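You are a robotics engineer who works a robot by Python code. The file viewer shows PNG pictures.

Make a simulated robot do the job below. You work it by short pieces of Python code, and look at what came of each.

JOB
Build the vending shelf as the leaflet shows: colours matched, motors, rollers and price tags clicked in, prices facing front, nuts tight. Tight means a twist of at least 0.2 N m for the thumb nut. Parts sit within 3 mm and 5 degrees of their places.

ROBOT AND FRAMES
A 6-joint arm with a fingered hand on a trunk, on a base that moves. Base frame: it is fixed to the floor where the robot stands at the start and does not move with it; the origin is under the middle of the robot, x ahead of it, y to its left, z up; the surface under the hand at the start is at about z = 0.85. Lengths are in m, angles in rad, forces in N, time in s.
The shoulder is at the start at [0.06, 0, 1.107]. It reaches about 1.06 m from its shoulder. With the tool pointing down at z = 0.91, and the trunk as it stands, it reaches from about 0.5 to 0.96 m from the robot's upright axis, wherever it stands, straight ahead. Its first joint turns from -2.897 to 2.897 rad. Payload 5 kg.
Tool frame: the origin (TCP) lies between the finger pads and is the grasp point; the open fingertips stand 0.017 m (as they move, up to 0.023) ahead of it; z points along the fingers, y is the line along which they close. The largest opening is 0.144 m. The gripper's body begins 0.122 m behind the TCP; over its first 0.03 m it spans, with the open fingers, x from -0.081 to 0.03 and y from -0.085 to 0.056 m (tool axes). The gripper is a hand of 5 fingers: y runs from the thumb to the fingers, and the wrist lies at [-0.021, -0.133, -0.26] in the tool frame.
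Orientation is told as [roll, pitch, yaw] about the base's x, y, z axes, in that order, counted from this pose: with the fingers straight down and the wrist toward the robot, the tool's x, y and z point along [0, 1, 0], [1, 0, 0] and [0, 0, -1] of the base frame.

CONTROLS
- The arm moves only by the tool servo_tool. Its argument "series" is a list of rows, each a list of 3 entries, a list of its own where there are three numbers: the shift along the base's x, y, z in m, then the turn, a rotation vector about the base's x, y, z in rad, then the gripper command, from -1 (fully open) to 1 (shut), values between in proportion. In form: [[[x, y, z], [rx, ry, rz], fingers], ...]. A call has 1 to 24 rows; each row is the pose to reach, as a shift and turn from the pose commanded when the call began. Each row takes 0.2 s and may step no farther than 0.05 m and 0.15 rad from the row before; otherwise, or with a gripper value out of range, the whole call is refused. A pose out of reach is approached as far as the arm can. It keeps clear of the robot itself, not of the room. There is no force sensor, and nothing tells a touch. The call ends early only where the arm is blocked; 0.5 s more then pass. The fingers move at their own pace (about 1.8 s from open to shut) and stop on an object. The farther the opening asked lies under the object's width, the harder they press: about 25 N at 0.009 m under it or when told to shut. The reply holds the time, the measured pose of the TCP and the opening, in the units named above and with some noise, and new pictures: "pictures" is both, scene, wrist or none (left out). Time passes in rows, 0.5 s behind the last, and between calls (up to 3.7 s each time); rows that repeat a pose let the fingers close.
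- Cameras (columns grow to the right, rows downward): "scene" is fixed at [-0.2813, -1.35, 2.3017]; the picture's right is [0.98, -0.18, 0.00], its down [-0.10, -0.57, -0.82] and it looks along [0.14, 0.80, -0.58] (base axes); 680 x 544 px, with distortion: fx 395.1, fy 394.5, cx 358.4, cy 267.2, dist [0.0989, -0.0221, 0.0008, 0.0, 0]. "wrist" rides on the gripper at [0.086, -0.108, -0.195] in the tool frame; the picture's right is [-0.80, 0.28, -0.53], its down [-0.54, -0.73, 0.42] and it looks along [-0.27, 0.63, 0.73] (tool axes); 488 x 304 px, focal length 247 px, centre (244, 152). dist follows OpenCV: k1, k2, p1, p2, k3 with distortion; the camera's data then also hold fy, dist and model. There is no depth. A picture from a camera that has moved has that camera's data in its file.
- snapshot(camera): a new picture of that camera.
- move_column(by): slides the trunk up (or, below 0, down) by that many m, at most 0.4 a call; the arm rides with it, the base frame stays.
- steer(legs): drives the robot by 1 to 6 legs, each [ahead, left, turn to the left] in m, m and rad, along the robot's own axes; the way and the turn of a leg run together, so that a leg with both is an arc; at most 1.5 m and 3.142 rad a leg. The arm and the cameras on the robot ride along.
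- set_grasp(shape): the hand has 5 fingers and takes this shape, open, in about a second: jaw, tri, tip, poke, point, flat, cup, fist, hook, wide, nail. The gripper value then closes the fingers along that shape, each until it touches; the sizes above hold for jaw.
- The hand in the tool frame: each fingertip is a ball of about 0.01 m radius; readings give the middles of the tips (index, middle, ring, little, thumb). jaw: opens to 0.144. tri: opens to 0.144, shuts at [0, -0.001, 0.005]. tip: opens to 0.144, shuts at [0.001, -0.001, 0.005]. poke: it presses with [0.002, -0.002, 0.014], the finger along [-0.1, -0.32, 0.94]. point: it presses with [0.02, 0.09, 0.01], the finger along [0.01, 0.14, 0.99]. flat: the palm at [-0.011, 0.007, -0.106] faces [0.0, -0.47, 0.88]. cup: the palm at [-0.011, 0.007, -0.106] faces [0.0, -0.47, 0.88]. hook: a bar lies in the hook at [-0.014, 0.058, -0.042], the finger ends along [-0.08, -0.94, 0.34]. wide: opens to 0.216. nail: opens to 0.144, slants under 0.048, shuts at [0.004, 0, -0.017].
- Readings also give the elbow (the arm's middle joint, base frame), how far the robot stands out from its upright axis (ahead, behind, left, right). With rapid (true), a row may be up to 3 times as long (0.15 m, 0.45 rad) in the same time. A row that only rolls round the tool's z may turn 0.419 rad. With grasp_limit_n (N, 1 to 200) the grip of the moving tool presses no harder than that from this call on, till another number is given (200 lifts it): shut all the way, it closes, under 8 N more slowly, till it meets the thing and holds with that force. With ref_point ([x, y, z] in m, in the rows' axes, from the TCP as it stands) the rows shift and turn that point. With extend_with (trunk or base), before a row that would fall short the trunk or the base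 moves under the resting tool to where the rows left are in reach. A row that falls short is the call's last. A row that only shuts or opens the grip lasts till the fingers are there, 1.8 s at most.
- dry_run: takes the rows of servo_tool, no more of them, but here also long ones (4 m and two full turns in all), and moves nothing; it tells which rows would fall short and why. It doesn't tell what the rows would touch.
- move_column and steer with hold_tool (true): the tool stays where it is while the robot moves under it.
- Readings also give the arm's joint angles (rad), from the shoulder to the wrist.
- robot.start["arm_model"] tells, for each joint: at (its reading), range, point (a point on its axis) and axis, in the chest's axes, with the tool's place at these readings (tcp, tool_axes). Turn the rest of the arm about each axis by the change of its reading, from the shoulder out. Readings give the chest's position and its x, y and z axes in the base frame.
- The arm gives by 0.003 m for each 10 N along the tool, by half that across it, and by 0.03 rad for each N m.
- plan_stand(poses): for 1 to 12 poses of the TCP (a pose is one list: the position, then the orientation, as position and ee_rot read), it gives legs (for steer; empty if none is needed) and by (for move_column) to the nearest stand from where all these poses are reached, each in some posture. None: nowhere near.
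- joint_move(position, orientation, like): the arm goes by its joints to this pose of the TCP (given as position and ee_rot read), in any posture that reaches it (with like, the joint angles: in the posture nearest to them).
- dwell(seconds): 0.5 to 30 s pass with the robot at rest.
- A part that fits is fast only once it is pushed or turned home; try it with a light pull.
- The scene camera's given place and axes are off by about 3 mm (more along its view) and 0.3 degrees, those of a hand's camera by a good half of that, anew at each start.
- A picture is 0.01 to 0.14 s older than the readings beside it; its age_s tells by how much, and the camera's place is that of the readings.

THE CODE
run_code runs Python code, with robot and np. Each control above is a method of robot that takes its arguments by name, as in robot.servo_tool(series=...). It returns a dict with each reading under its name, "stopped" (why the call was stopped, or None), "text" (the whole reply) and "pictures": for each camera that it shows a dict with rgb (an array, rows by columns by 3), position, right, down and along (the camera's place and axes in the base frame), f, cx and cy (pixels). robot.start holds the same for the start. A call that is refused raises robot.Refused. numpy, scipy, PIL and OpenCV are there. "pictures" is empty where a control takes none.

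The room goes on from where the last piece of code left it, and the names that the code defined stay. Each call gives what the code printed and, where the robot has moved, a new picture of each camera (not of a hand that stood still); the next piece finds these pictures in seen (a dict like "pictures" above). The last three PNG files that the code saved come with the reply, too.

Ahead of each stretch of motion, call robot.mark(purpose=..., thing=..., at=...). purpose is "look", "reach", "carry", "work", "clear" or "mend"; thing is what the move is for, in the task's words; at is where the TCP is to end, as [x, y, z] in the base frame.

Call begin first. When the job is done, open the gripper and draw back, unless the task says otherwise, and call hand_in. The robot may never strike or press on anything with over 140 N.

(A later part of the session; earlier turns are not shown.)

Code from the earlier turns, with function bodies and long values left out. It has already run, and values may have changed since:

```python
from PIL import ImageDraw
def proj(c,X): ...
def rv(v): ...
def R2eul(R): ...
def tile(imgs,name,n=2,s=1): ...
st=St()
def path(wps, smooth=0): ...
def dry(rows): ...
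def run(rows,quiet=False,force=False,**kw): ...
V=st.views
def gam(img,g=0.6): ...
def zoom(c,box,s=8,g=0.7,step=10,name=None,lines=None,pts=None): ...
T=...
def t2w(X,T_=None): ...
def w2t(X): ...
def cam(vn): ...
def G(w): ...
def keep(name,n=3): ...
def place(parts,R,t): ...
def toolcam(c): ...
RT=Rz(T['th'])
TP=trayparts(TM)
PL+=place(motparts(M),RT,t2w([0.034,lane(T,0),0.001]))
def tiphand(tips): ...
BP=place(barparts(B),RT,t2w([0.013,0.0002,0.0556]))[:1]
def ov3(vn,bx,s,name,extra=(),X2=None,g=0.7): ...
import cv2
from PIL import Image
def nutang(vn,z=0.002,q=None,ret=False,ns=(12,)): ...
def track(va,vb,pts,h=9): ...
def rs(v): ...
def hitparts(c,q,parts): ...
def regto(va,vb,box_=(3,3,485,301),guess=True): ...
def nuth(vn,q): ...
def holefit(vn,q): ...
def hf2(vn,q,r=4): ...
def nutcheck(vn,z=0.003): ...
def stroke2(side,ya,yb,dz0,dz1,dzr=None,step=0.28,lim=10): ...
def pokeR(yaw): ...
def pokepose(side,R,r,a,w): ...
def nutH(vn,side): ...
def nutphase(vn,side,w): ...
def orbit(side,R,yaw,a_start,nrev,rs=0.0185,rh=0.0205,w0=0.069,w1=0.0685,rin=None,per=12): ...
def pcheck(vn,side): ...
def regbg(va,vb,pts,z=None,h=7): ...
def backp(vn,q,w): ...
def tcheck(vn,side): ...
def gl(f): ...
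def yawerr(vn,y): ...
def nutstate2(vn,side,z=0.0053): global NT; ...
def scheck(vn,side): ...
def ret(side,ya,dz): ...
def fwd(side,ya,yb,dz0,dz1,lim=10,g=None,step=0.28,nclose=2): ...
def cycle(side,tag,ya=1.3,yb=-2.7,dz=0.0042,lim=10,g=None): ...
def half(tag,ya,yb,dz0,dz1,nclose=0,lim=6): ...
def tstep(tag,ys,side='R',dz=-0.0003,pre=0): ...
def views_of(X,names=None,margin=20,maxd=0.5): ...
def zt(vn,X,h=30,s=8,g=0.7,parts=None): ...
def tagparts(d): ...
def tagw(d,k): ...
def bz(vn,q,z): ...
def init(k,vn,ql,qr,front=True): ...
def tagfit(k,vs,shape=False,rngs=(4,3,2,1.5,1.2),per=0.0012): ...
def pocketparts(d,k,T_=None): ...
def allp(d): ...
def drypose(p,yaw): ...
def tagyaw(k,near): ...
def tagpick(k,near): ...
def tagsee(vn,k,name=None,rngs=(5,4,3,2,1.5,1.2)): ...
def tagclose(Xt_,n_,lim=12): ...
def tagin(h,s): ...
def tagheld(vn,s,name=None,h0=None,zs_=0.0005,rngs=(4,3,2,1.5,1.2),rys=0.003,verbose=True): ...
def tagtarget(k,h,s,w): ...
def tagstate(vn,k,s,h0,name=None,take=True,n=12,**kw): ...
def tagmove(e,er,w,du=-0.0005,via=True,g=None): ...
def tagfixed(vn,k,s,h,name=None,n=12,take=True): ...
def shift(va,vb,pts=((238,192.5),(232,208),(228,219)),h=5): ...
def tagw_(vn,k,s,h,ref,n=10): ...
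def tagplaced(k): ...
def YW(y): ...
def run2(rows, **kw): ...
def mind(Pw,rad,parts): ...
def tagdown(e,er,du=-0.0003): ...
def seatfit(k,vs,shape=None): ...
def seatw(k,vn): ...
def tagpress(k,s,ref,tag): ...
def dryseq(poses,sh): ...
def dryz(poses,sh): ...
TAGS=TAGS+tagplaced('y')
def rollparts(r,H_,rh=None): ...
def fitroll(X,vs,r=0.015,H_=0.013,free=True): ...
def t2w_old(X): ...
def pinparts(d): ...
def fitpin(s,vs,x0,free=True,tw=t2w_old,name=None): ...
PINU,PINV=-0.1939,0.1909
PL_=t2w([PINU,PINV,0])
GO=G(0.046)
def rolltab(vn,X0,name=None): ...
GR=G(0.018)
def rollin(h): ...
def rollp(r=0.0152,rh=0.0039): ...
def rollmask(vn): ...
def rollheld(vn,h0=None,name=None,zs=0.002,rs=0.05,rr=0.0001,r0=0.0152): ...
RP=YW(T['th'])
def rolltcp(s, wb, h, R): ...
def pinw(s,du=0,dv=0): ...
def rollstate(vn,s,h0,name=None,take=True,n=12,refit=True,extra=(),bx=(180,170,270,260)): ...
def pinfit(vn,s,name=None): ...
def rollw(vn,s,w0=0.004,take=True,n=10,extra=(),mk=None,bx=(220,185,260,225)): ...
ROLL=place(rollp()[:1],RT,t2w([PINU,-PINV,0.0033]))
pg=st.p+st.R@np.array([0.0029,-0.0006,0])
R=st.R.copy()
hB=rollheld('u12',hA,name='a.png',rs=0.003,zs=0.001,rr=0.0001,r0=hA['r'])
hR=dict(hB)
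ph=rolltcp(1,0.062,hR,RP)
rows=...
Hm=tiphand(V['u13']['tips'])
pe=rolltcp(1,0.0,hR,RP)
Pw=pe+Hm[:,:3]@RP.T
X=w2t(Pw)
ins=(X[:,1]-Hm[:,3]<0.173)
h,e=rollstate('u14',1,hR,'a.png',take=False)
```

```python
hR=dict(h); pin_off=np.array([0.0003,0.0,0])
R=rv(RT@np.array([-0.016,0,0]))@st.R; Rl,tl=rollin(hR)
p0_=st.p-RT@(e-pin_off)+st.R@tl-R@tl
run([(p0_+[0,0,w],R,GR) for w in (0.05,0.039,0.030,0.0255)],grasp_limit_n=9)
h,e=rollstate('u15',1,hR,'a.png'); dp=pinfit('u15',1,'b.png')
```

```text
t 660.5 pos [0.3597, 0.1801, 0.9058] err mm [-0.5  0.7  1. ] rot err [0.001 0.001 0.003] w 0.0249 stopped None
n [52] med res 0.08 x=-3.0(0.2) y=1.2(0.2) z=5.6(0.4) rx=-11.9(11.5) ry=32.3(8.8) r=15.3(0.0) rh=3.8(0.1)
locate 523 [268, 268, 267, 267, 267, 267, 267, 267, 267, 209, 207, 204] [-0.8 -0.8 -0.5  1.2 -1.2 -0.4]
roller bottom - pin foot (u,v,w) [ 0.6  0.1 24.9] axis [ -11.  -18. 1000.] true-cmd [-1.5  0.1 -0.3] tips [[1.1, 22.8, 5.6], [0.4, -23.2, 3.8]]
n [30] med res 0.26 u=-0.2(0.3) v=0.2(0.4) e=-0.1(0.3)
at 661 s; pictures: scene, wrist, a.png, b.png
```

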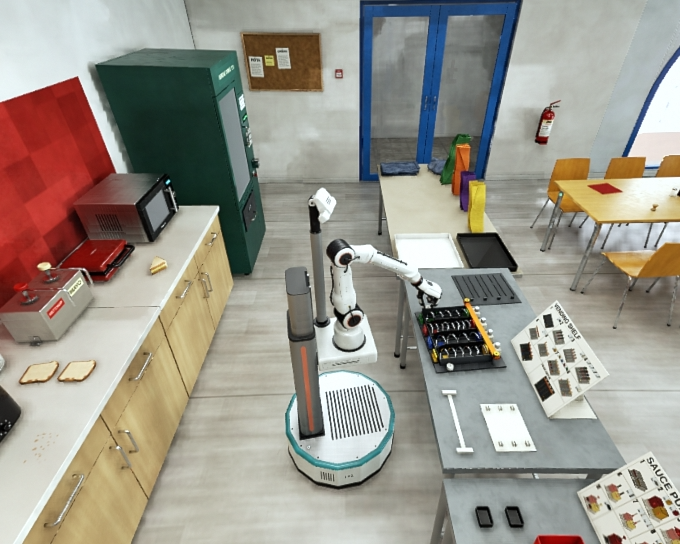

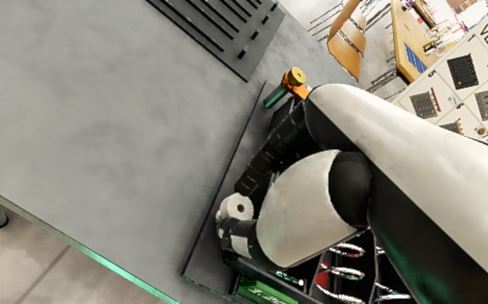

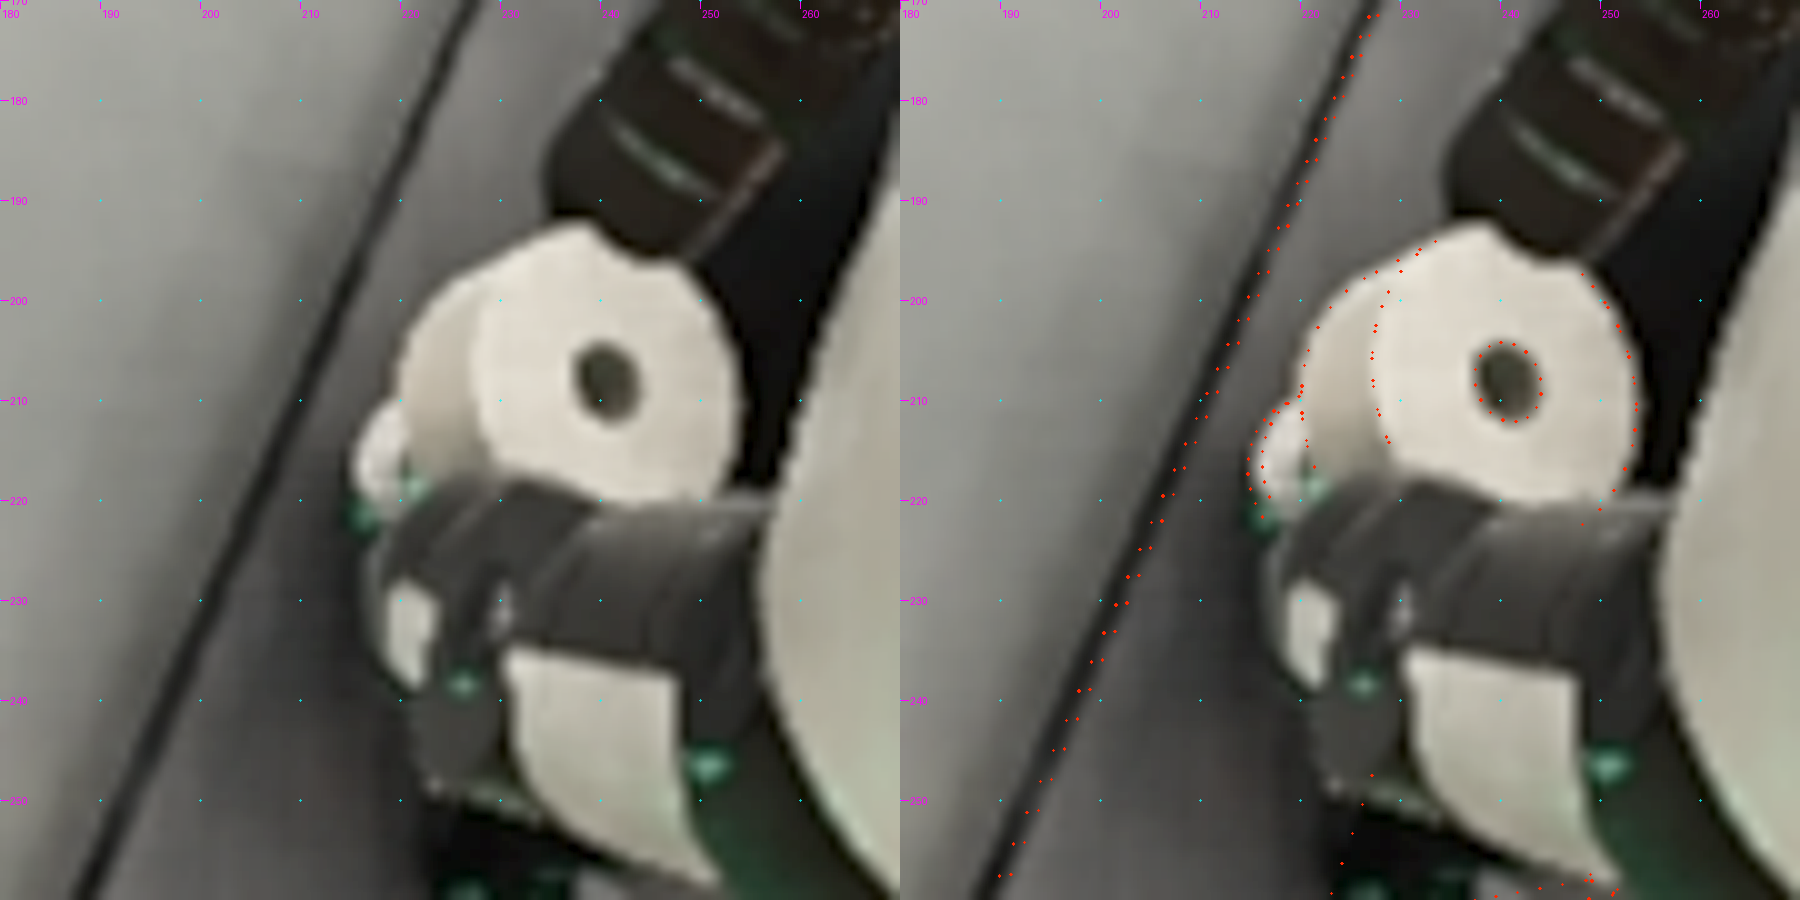

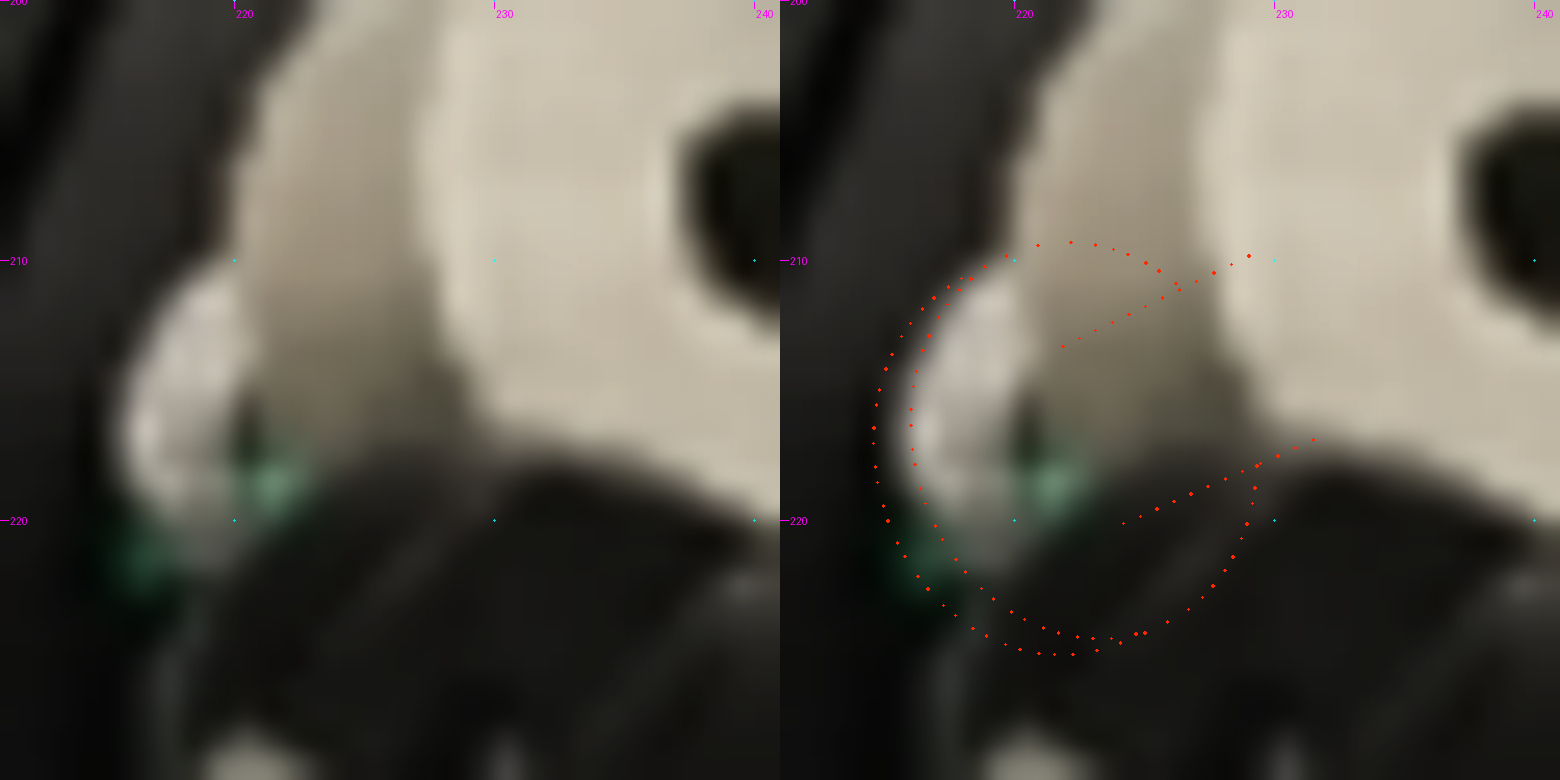

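```python
p0_=st.p-RT@np.array([0.0001,0.0,0.0249])
run([(p0_+[0,0,w],R,GR) for w in (0.0215,0.0175,0.013,0.0085,0.0065)],grasp_limit_n=9)
h,e=rollstate('u16',1,hR,'a.png')
```

```text
t 662.0 pos [0.3608, 0.1792, 0.8871] err mm [ 0.7 -0.3  0.7] rot err [0.001 0.001 0.003] w 0.0249 stopped None
n [52] med res 0.15 x=-2.9(0.2) y=1.4(0.2) z=5.4(0.4) rx=1.1(12.2) ry=29.3(9.9) r=15.3(0.0) rh=4.0(0.1)
locate 487 [223, 223, 223, 223, 222, 222, 222, 214, 197, 185, 177, 163] [-1.2 -1.4 -0.5  0.4 -1.   0.5]
roller bottom - pin foot (u,v,w) [0.8 0.4 6.3] axis [   2.  -16. 1000.] true-cmd [-1.3  0.3 -0.7] tips [[1.1, 22.8, 5.6], [0.4, -23.2, 3.8]]
at 662 s; pictures: scene, wrist, a.png
```

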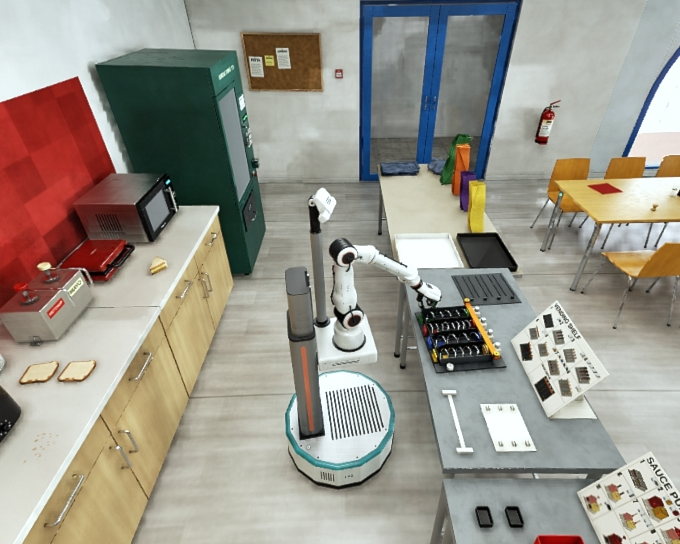

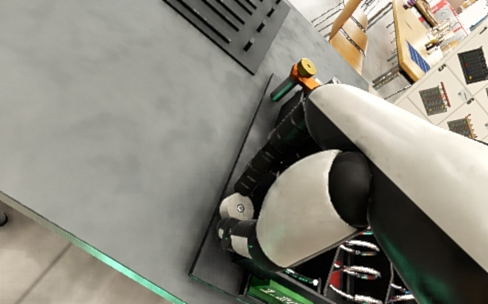

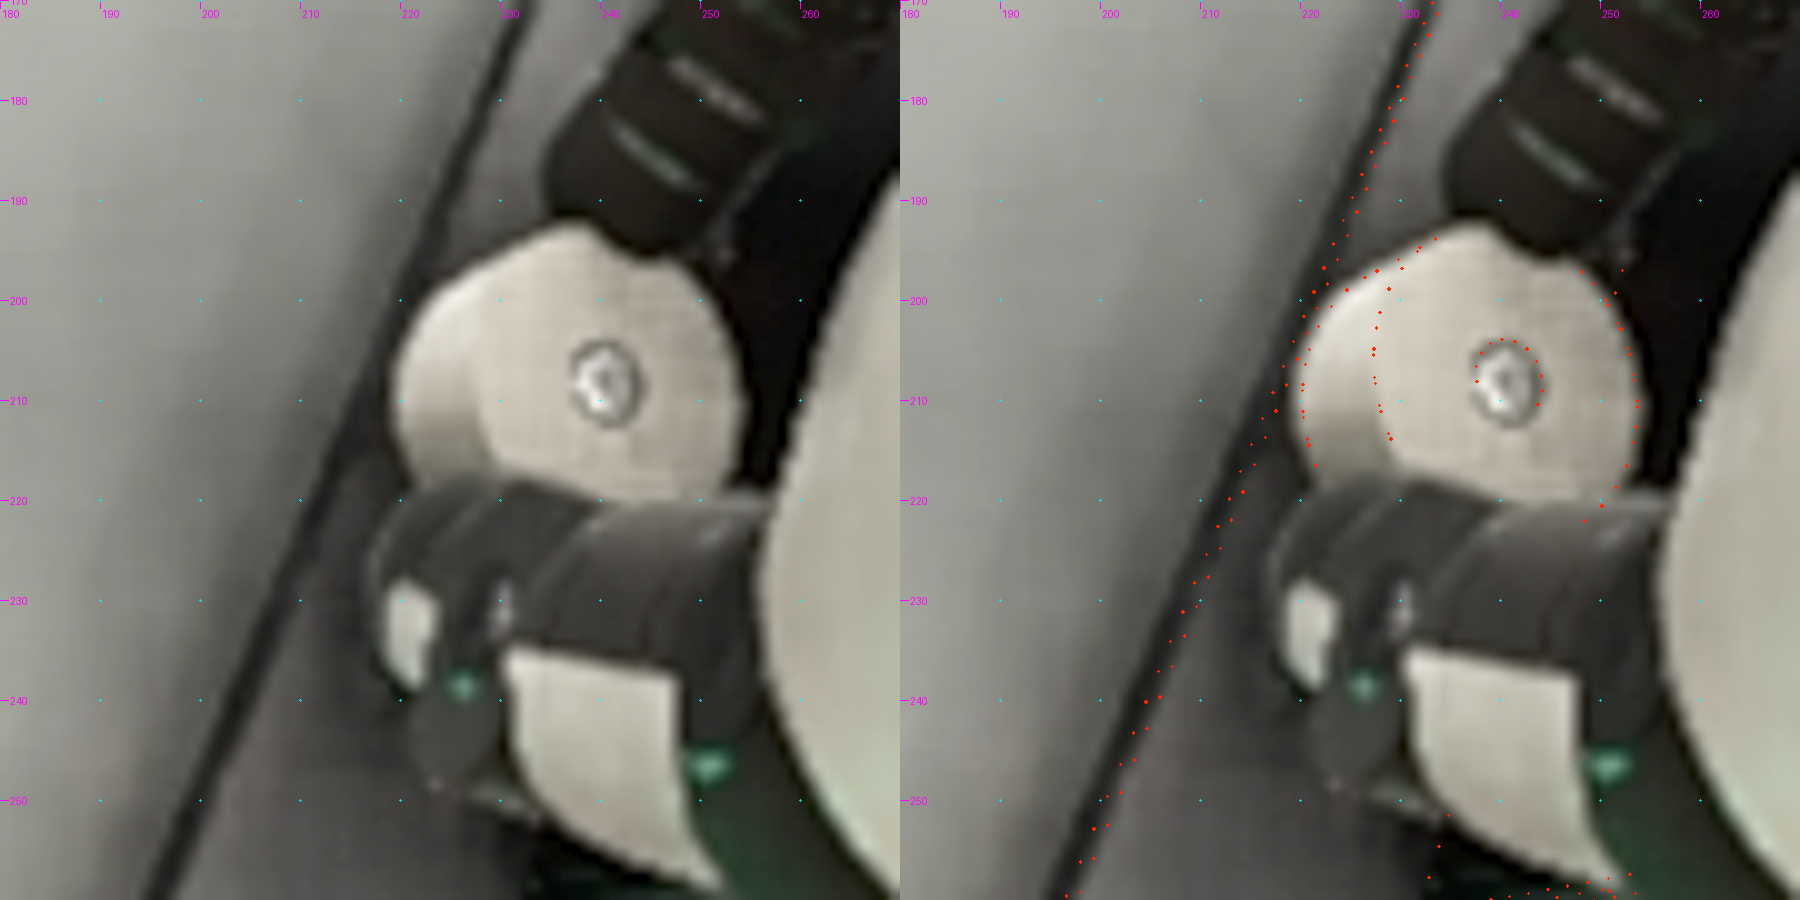

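```python
pin_off=np.array([0.0006,0.0002,0])
i0=rollw('u16',1,0.007,take=False)
ps=p0_+[0,0,0.003]+RT@np.array([0,-0.0004,0])
robot.mark(purpose='work',thing='roller',at=[float(x) for x in ps])
run([(ps+[0,0,0.0035],R,GR)]+[(ps+[0,0,dz],R,GR) for dz in (0,-0.0035,-0.007,-0.0103,-0.0103)],grasp_limit_n=25); i1=rollw('u17',1)
tile([i0,i1],'a.png',2)
```

```text
locate 487 [223, 222, 222, 222, 222, 221, 212, 186, 178, 164] [-1.2 -1.4 -0.5  0.4 -1.   0.5]
n [36] med res 0.18 u=0.6(0.2) v=0.4(0.1) w=6.5(0.3) r=15.3(0.0)
TCP-pin [-0.6  3.2 25.3] true-cmd [-1.3  0.3 -0.7] tips [[1.1, 22.8, 5.6], [0.4, -23.2, 3.8]]
t 663.3 pos [0.3607, 0.1788, 0.8812] err mm [ 0.6 -0.3  8.6] rot err [ 0.004 -0.005  0.002] w 0.0264 stopped None
locate 486 [226, 226, 226, 226, 226, 225, 223, 204, 193, 177] [-0.7 -0.3 -0.2  0.2 -1.3  1.2]
n [34] med res 0.16 u=0.3(0.2) v=0.1(0.1) w=3.5(0.3) r=15.2(0.0)
TCP-pin [-0.3  2.7 19.5] true-cmd [-1.   0.2  7.3] tips [[0.2, 20.0, 5.7], [0.4, -23.2, 3.8]]
at 663 s; pictures: scene, wrist, a.png
```

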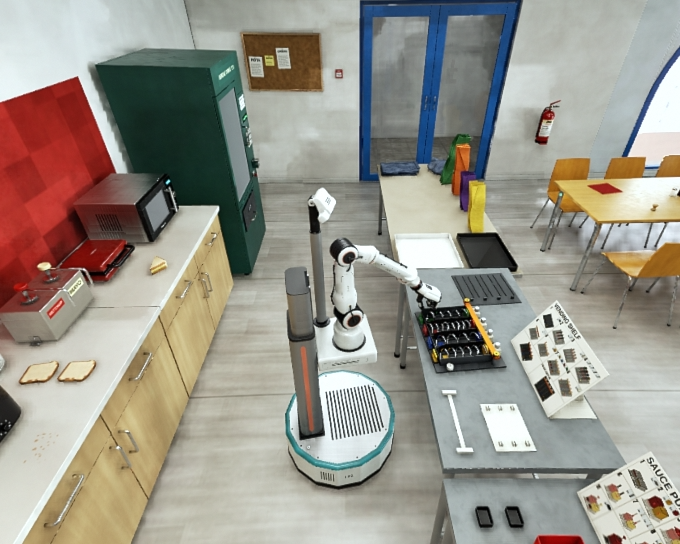

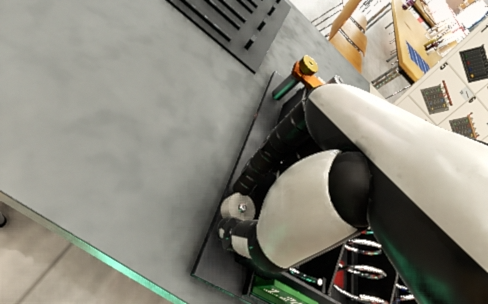

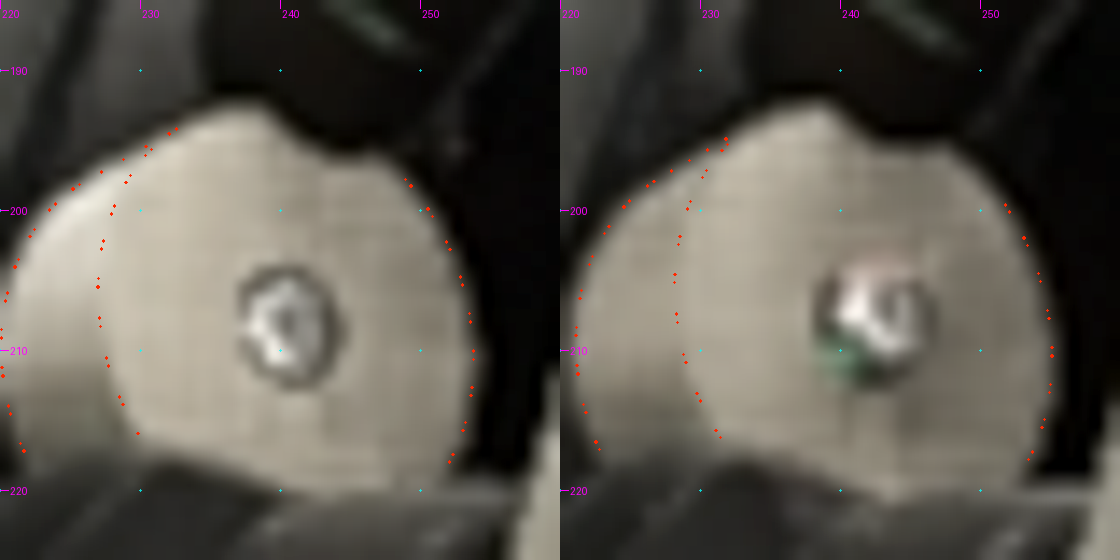

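```python
run([(ps+[0,0,-0.0065],R,GR),(ps+[0,0,-0.003],R,GR)],grasp_limit_n=25,quiet=True)
run([(ps+[0,0,-0.0025],R,GR)]*4+[(ps+[0,0,dz],R,GR) for dz in (-0.0005,0.0015,0.0038)],grasp_limit_n=2.5); i2=rollw('u18',1)
tile([i0,i1,i2],'a.png',3)
```

```text
t 665.8 pos [0.3605, 0.1788, 0.8868] err mm [ 0.4 -0.3  0.1] rot err [0.001 0.001 0.004] w 0.0281 stopped None
locate 501 [239, 239, 239, 239, 239, 238, 235, 207, 205, 188] [-0.8 -1.1 -1.   0.9 -0.4  1.2]
n [36] med res 0.20 u=0.3(0.2) v=0.0(0.1) w=3.4(0.3) r=15.2(0.0)
TCP-pin [-0.6  2.4 24.9] true-cmd [-1.3 -0.1 -1.5] tips [[0.9, 23.1, 5.0], [-0.3, -23.6, 4.1]]
at 666 s; pictures: scene, wrist, a.png
```

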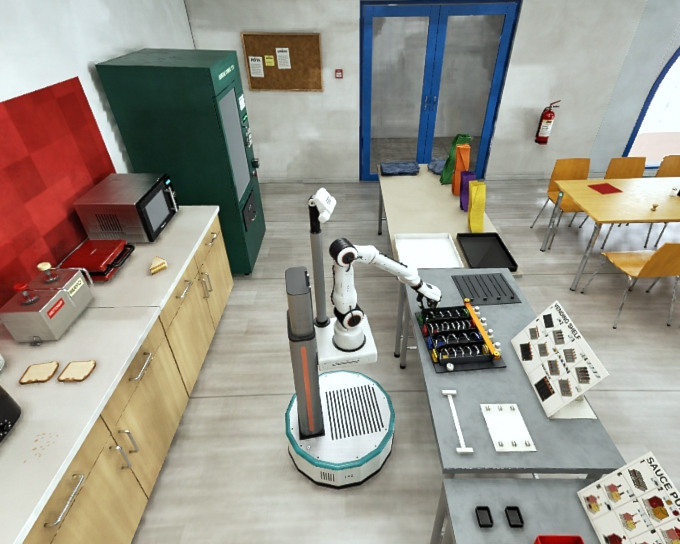

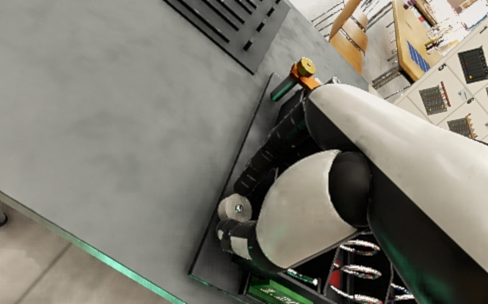

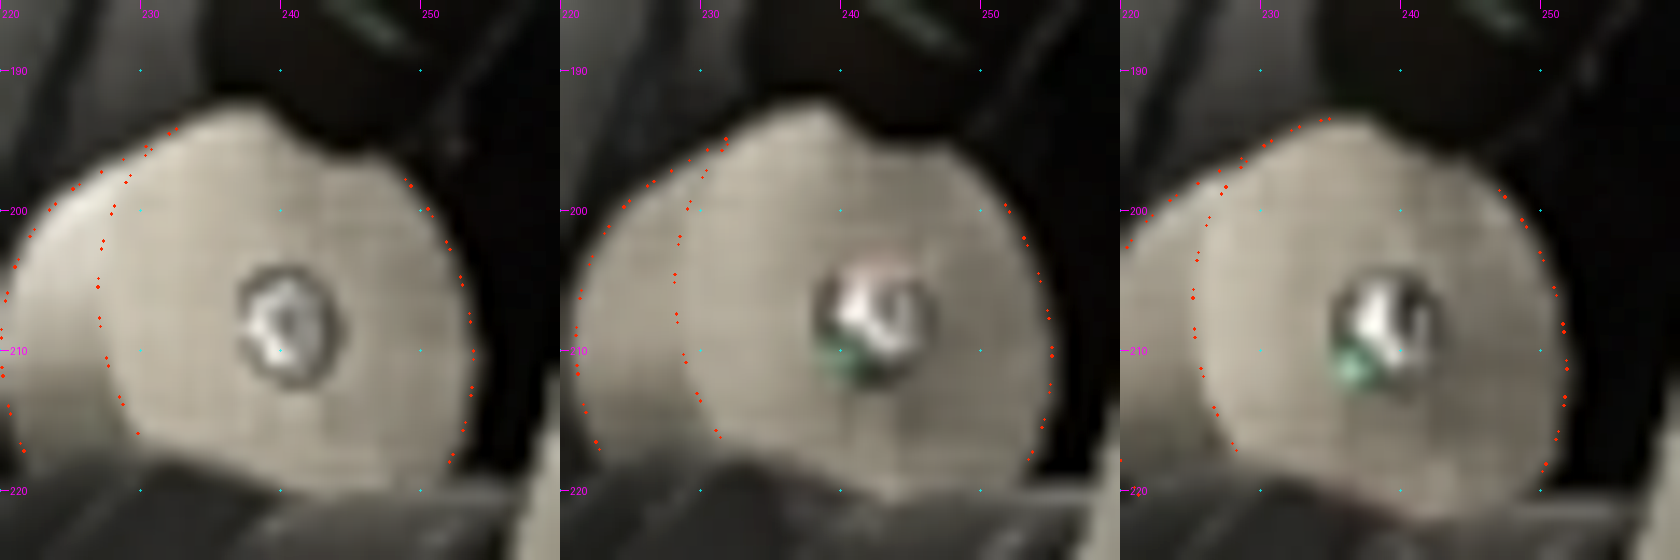

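```python
ROLL=ROLL+place(rollp()[:1],RT,t2w([PINU,PINV,0.0033]))
p=st.p.copy()
robot.mark(purpose='clear',thing='roller',at=[float(x) for x in p+[0,0.006,0.085]])
run([(p,R,G(0.042)),(p+[0,0.001,0.015],R,GO),(p+[0,0.003,0.045],R,GO),(p+[0,0.005,0.072],R,GO),(p+[0,0.006,0.085],R,GO)],grasp_limit_n=9); keep('u19')
m=np.zeros((304,488),np.uint8); q=proj(toolcam(V['u19']),np.array(V['u19']['tips'])[4]); cv2.circle(m,(int(q[0]),int(q[1])),14,1,-1)
i3=rollw('u19',1,take=False,mk=m,bx=(180,195,240,255)); tile([zoom(V['u19'],(180,195,240,255),14,0.9),i3],'a.png',2)
import types
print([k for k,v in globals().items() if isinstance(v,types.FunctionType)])
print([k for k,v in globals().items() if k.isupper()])
print(list(V))
```

```text
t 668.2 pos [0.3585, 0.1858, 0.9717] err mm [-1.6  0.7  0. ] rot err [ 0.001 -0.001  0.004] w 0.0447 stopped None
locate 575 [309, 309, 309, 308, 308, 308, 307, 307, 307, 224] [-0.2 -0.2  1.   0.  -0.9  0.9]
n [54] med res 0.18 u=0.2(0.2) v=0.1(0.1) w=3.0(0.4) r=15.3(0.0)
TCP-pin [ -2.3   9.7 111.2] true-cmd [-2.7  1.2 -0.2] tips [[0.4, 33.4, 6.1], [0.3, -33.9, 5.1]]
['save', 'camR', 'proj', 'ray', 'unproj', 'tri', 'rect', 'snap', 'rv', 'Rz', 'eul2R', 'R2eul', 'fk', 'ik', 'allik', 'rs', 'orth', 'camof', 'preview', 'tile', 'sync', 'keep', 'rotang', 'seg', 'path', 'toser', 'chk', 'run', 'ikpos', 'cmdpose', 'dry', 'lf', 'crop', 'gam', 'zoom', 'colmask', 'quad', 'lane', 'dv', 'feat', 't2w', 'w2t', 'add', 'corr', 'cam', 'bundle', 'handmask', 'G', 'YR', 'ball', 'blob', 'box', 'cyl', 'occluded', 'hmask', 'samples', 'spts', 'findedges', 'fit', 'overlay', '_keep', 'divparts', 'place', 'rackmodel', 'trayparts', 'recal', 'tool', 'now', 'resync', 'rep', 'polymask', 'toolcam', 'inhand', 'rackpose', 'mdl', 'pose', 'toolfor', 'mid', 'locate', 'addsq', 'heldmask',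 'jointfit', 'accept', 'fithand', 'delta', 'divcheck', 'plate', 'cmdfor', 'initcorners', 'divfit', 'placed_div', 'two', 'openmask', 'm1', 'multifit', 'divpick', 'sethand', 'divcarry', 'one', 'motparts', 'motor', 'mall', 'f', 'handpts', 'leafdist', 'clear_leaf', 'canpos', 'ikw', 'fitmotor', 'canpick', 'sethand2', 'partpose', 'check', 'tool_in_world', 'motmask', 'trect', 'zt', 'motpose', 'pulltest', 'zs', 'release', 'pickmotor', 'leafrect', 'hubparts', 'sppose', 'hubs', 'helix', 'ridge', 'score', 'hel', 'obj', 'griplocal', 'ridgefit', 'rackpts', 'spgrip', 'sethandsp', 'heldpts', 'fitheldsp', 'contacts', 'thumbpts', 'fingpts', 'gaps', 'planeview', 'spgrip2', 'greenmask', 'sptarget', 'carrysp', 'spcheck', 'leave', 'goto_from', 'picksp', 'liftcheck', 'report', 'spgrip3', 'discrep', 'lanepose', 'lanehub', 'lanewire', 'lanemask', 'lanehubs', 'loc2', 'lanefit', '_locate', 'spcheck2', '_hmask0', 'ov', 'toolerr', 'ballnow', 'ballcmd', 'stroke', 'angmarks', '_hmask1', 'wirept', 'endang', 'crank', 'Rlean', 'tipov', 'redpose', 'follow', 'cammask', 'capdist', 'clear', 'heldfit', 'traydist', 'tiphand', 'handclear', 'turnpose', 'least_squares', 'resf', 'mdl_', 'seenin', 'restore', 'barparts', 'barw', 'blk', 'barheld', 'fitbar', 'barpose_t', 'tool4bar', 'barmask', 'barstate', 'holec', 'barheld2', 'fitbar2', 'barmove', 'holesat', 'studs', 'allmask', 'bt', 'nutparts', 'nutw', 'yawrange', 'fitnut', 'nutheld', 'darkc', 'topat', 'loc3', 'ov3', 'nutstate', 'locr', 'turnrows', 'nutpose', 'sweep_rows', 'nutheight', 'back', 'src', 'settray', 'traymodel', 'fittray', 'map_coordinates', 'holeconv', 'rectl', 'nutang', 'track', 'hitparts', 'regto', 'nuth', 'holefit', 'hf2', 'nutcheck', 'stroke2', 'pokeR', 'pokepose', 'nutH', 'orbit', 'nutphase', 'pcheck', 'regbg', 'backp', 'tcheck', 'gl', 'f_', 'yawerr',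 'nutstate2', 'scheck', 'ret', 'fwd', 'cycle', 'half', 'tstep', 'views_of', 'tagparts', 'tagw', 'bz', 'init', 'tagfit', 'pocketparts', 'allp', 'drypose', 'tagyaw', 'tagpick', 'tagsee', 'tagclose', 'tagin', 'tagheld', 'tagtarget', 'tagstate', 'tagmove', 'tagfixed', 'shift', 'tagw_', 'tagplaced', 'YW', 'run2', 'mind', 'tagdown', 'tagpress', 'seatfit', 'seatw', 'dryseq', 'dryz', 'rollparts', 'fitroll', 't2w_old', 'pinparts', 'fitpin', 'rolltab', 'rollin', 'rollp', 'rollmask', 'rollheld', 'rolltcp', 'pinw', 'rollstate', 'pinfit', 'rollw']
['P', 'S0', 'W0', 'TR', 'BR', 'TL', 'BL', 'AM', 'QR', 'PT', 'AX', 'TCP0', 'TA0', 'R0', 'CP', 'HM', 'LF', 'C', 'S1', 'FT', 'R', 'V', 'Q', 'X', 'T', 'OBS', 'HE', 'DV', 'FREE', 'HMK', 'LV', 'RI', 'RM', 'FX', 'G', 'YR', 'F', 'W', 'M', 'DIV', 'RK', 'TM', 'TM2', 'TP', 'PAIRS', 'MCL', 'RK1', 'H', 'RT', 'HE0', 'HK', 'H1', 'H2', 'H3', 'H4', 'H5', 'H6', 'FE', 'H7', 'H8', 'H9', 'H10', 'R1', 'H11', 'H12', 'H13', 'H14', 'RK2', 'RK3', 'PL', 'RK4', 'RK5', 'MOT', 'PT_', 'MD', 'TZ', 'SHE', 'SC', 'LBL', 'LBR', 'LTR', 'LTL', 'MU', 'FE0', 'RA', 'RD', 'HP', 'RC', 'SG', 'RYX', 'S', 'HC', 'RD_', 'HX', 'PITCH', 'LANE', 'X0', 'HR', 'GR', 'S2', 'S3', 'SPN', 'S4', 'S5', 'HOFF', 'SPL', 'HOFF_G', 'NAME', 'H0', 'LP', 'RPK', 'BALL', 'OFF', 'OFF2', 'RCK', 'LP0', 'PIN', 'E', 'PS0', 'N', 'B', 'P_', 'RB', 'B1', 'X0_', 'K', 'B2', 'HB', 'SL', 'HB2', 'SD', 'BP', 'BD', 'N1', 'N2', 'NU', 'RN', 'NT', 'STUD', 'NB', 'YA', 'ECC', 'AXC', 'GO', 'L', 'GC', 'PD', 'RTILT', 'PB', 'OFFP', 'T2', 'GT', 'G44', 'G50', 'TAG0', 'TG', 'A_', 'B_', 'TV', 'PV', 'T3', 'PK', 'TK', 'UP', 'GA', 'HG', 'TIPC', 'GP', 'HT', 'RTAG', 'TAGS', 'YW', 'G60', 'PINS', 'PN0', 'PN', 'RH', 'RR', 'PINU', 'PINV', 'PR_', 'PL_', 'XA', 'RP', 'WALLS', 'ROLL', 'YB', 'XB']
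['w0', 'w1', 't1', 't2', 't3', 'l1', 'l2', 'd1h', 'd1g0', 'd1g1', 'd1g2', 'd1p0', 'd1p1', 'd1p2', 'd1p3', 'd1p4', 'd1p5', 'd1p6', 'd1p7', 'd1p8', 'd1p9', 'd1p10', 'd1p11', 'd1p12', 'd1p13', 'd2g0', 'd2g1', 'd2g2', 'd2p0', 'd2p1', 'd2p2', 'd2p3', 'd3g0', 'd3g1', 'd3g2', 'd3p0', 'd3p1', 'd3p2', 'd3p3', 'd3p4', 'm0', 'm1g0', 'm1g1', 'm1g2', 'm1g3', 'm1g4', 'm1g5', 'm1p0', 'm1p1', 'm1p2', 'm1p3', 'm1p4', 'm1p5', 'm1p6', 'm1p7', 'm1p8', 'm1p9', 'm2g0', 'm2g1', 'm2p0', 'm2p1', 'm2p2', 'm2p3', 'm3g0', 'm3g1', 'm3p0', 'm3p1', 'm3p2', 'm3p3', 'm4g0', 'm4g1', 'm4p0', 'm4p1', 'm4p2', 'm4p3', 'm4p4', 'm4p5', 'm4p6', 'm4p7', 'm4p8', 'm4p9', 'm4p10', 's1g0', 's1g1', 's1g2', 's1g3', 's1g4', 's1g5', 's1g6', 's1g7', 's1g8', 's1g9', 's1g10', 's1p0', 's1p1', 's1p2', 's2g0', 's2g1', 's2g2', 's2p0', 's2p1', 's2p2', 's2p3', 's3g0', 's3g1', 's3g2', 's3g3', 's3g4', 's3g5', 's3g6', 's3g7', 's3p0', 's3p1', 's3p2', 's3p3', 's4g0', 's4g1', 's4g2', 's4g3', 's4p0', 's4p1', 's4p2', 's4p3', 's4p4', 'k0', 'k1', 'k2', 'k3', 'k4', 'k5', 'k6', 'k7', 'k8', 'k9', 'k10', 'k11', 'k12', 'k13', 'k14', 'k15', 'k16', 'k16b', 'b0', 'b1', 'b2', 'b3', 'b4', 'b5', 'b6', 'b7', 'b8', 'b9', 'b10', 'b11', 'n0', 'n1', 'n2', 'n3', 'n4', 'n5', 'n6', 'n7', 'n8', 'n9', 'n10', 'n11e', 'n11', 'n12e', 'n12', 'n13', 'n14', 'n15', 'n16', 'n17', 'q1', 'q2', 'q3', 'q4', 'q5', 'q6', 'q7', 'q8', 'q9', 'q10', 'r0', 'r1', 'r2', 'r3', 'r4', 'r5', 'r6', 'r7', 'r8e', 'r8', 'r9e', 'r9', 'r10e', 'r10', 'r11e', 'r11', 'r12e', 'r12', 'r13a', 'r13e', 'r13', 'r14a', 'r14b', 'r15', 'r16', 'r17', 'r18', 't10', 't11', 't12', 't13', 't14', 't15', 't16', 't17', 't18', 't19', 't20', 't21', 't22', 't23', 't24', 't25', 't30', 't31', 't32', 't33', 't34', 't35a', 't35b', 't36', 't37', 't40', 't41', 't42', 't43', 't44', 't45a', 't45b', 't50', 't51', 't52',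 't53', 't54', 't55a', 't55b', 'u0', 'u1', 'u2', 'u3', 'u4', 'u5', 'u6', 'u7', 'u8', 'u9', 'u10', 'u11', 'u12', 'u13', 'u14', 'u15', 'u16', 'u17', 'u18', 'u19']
at 668 s; pictures: scene, wrist, a.png
```

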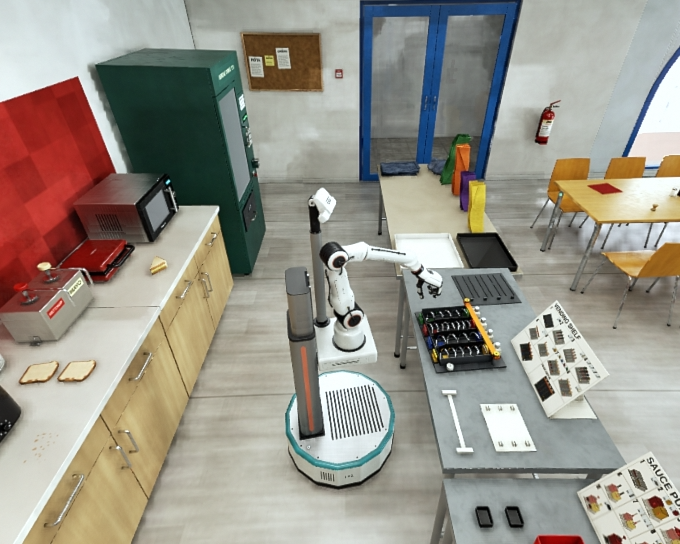

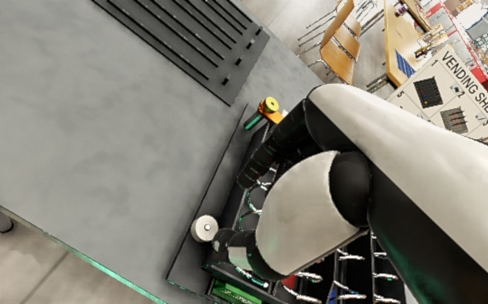

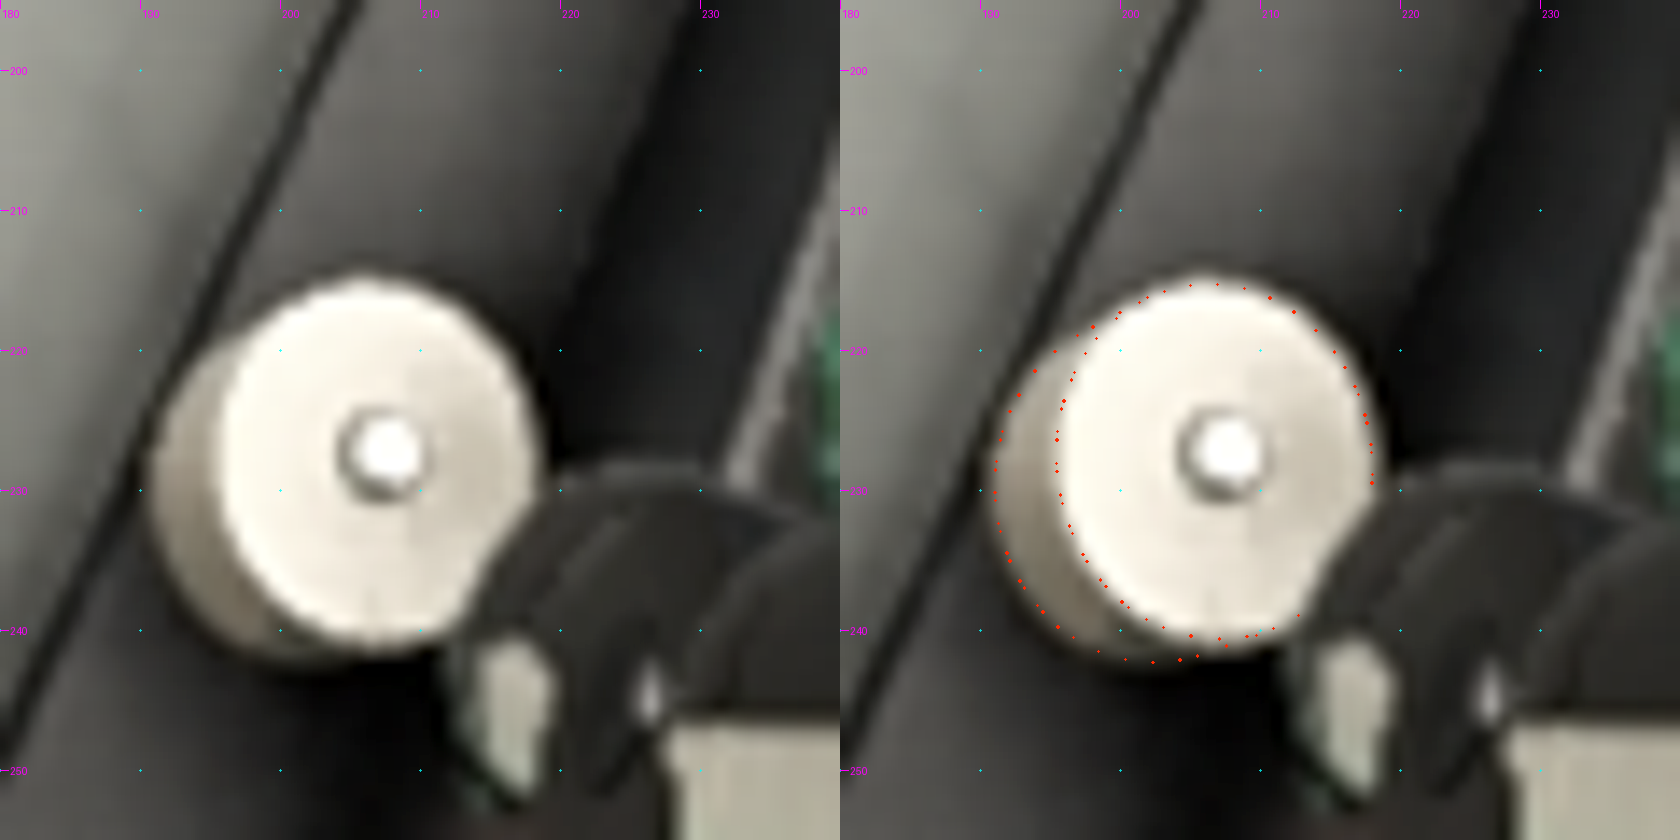

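```python
def lab(v):
    im=Image.fromarray(gam(V[v]['rgb'],0.75)); ImageDraw.Draw(im).text((5,5),v,fill=(255,255,0)); return np.array(im)
tile([lab(v) for v in ['s3g3','s3g7','s3p2','s3p3','k0','k1','k2','k3','k4','k5','k6','k7','k8','k9','k10','k11','k12','k13','k14','k15','k16','k16b','b0','u10']],'a.png',4)
for v in ['k%d'%i for i in range(17)]: print(v,np.round(w2t(V[v]['cmd'][0])*1000), np.round(R2eul(V[v]['cmd'][1]),2), np.round(np.array(V[v]['tips'])[[0,4]]*1000).tolist())
```

```text
k0 [ -1. 107. 118.] [ 0.   -0.3  -0.14] [[2.0, 4.0, 6.0], [14.0, -2.0, -54.0]]
k1 [  6. 112.  76.] [ 0.   -0.3  -0.14] [[2.0, -0.0, 4.0], [9.0, -6.0, -58.0]]
k2 [ 7. 33. 86.] [ 0.   -0.3  -0.14] [[4.0, -0.0, 5.0], [9.0, -6.0, -58.0]]
k3 [ 4. 35. 61.] [ 0.   -0.3  -0.14] [[4.0, 0.0, 4.0], [9.0, -6.0, -58.0]]
k4 [ 4. 20. 70.] [ 0.   -0.3  -0.14] [[3.0, 4.0, 6.0], [9.0, -6.0, -58.0]]
k5 [-168.  125.  112.] [ 0.   -0.35 -0.14] [[-0.0, 76.0, 5.0], [-1.0, -79.0, 4.0]]
k6 [-172.  130.   80.] [-0.   -0.33  0.03] [[0.0, 19.0, 6.0], [0.0, -26.0, 3.0]]
k7 [-171.  130.   56.] [ 0.   -0.33  0.03] [[2.0, 9.0, 6.0], [-1.0, -11.0, 4.0]]
k8 [-168.  108.   56.] [ 0.   -0.33  0.03] [[2.0, 6.0, 5.0], [1.0, -7.0, 3.0]]
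k9 [-169.  112.   49.] [ 0.18 -0.39 -0.08] [[3.0, 7.0, 5.0], [1.0, -7.0, 3.0]]
k10 [-169.  113.   79.] [ 0.18 -0.39 -0.08] [[1.0, 16.0, 6.0], [-0.0, -18.0, 4.0]]
k11 [-198.   69.   77.] [-0.78 -0.29  0.35] [[2.0, 14.0, 6.0], [0.0, -16.0, 5.0]]
k12 [-201.   74.   75.] [-0.78 -0.29  0.36] [[2.0, 14.0, 6.0], [0.0, -16.0, 5.0]]
k13 [-208.   44.   49.] [-0.78 -0.29  0.35] [[3.0, 8.0, 6.0], [-0.0, -10.0, 4.0]]
k14 [-211.   21.   50.] [ 0.53 -0.54 -0.27] [[3.0, 5.0, 6.0], [0.0, -9.0, 4.0]]
k15 [-187.   62.   68.] [-0.78 -0.29  0.35] [[1.0, 14.0, 7.0], [-4.0, -20.0, 5.0]]
k16 [-202.   66.   88.] [-0.78 -0.29  0.35] [[1.0, 14.0, 6.0], [6.0, -5.0, 0.0]]
at 668 s; pictures: a.png
```

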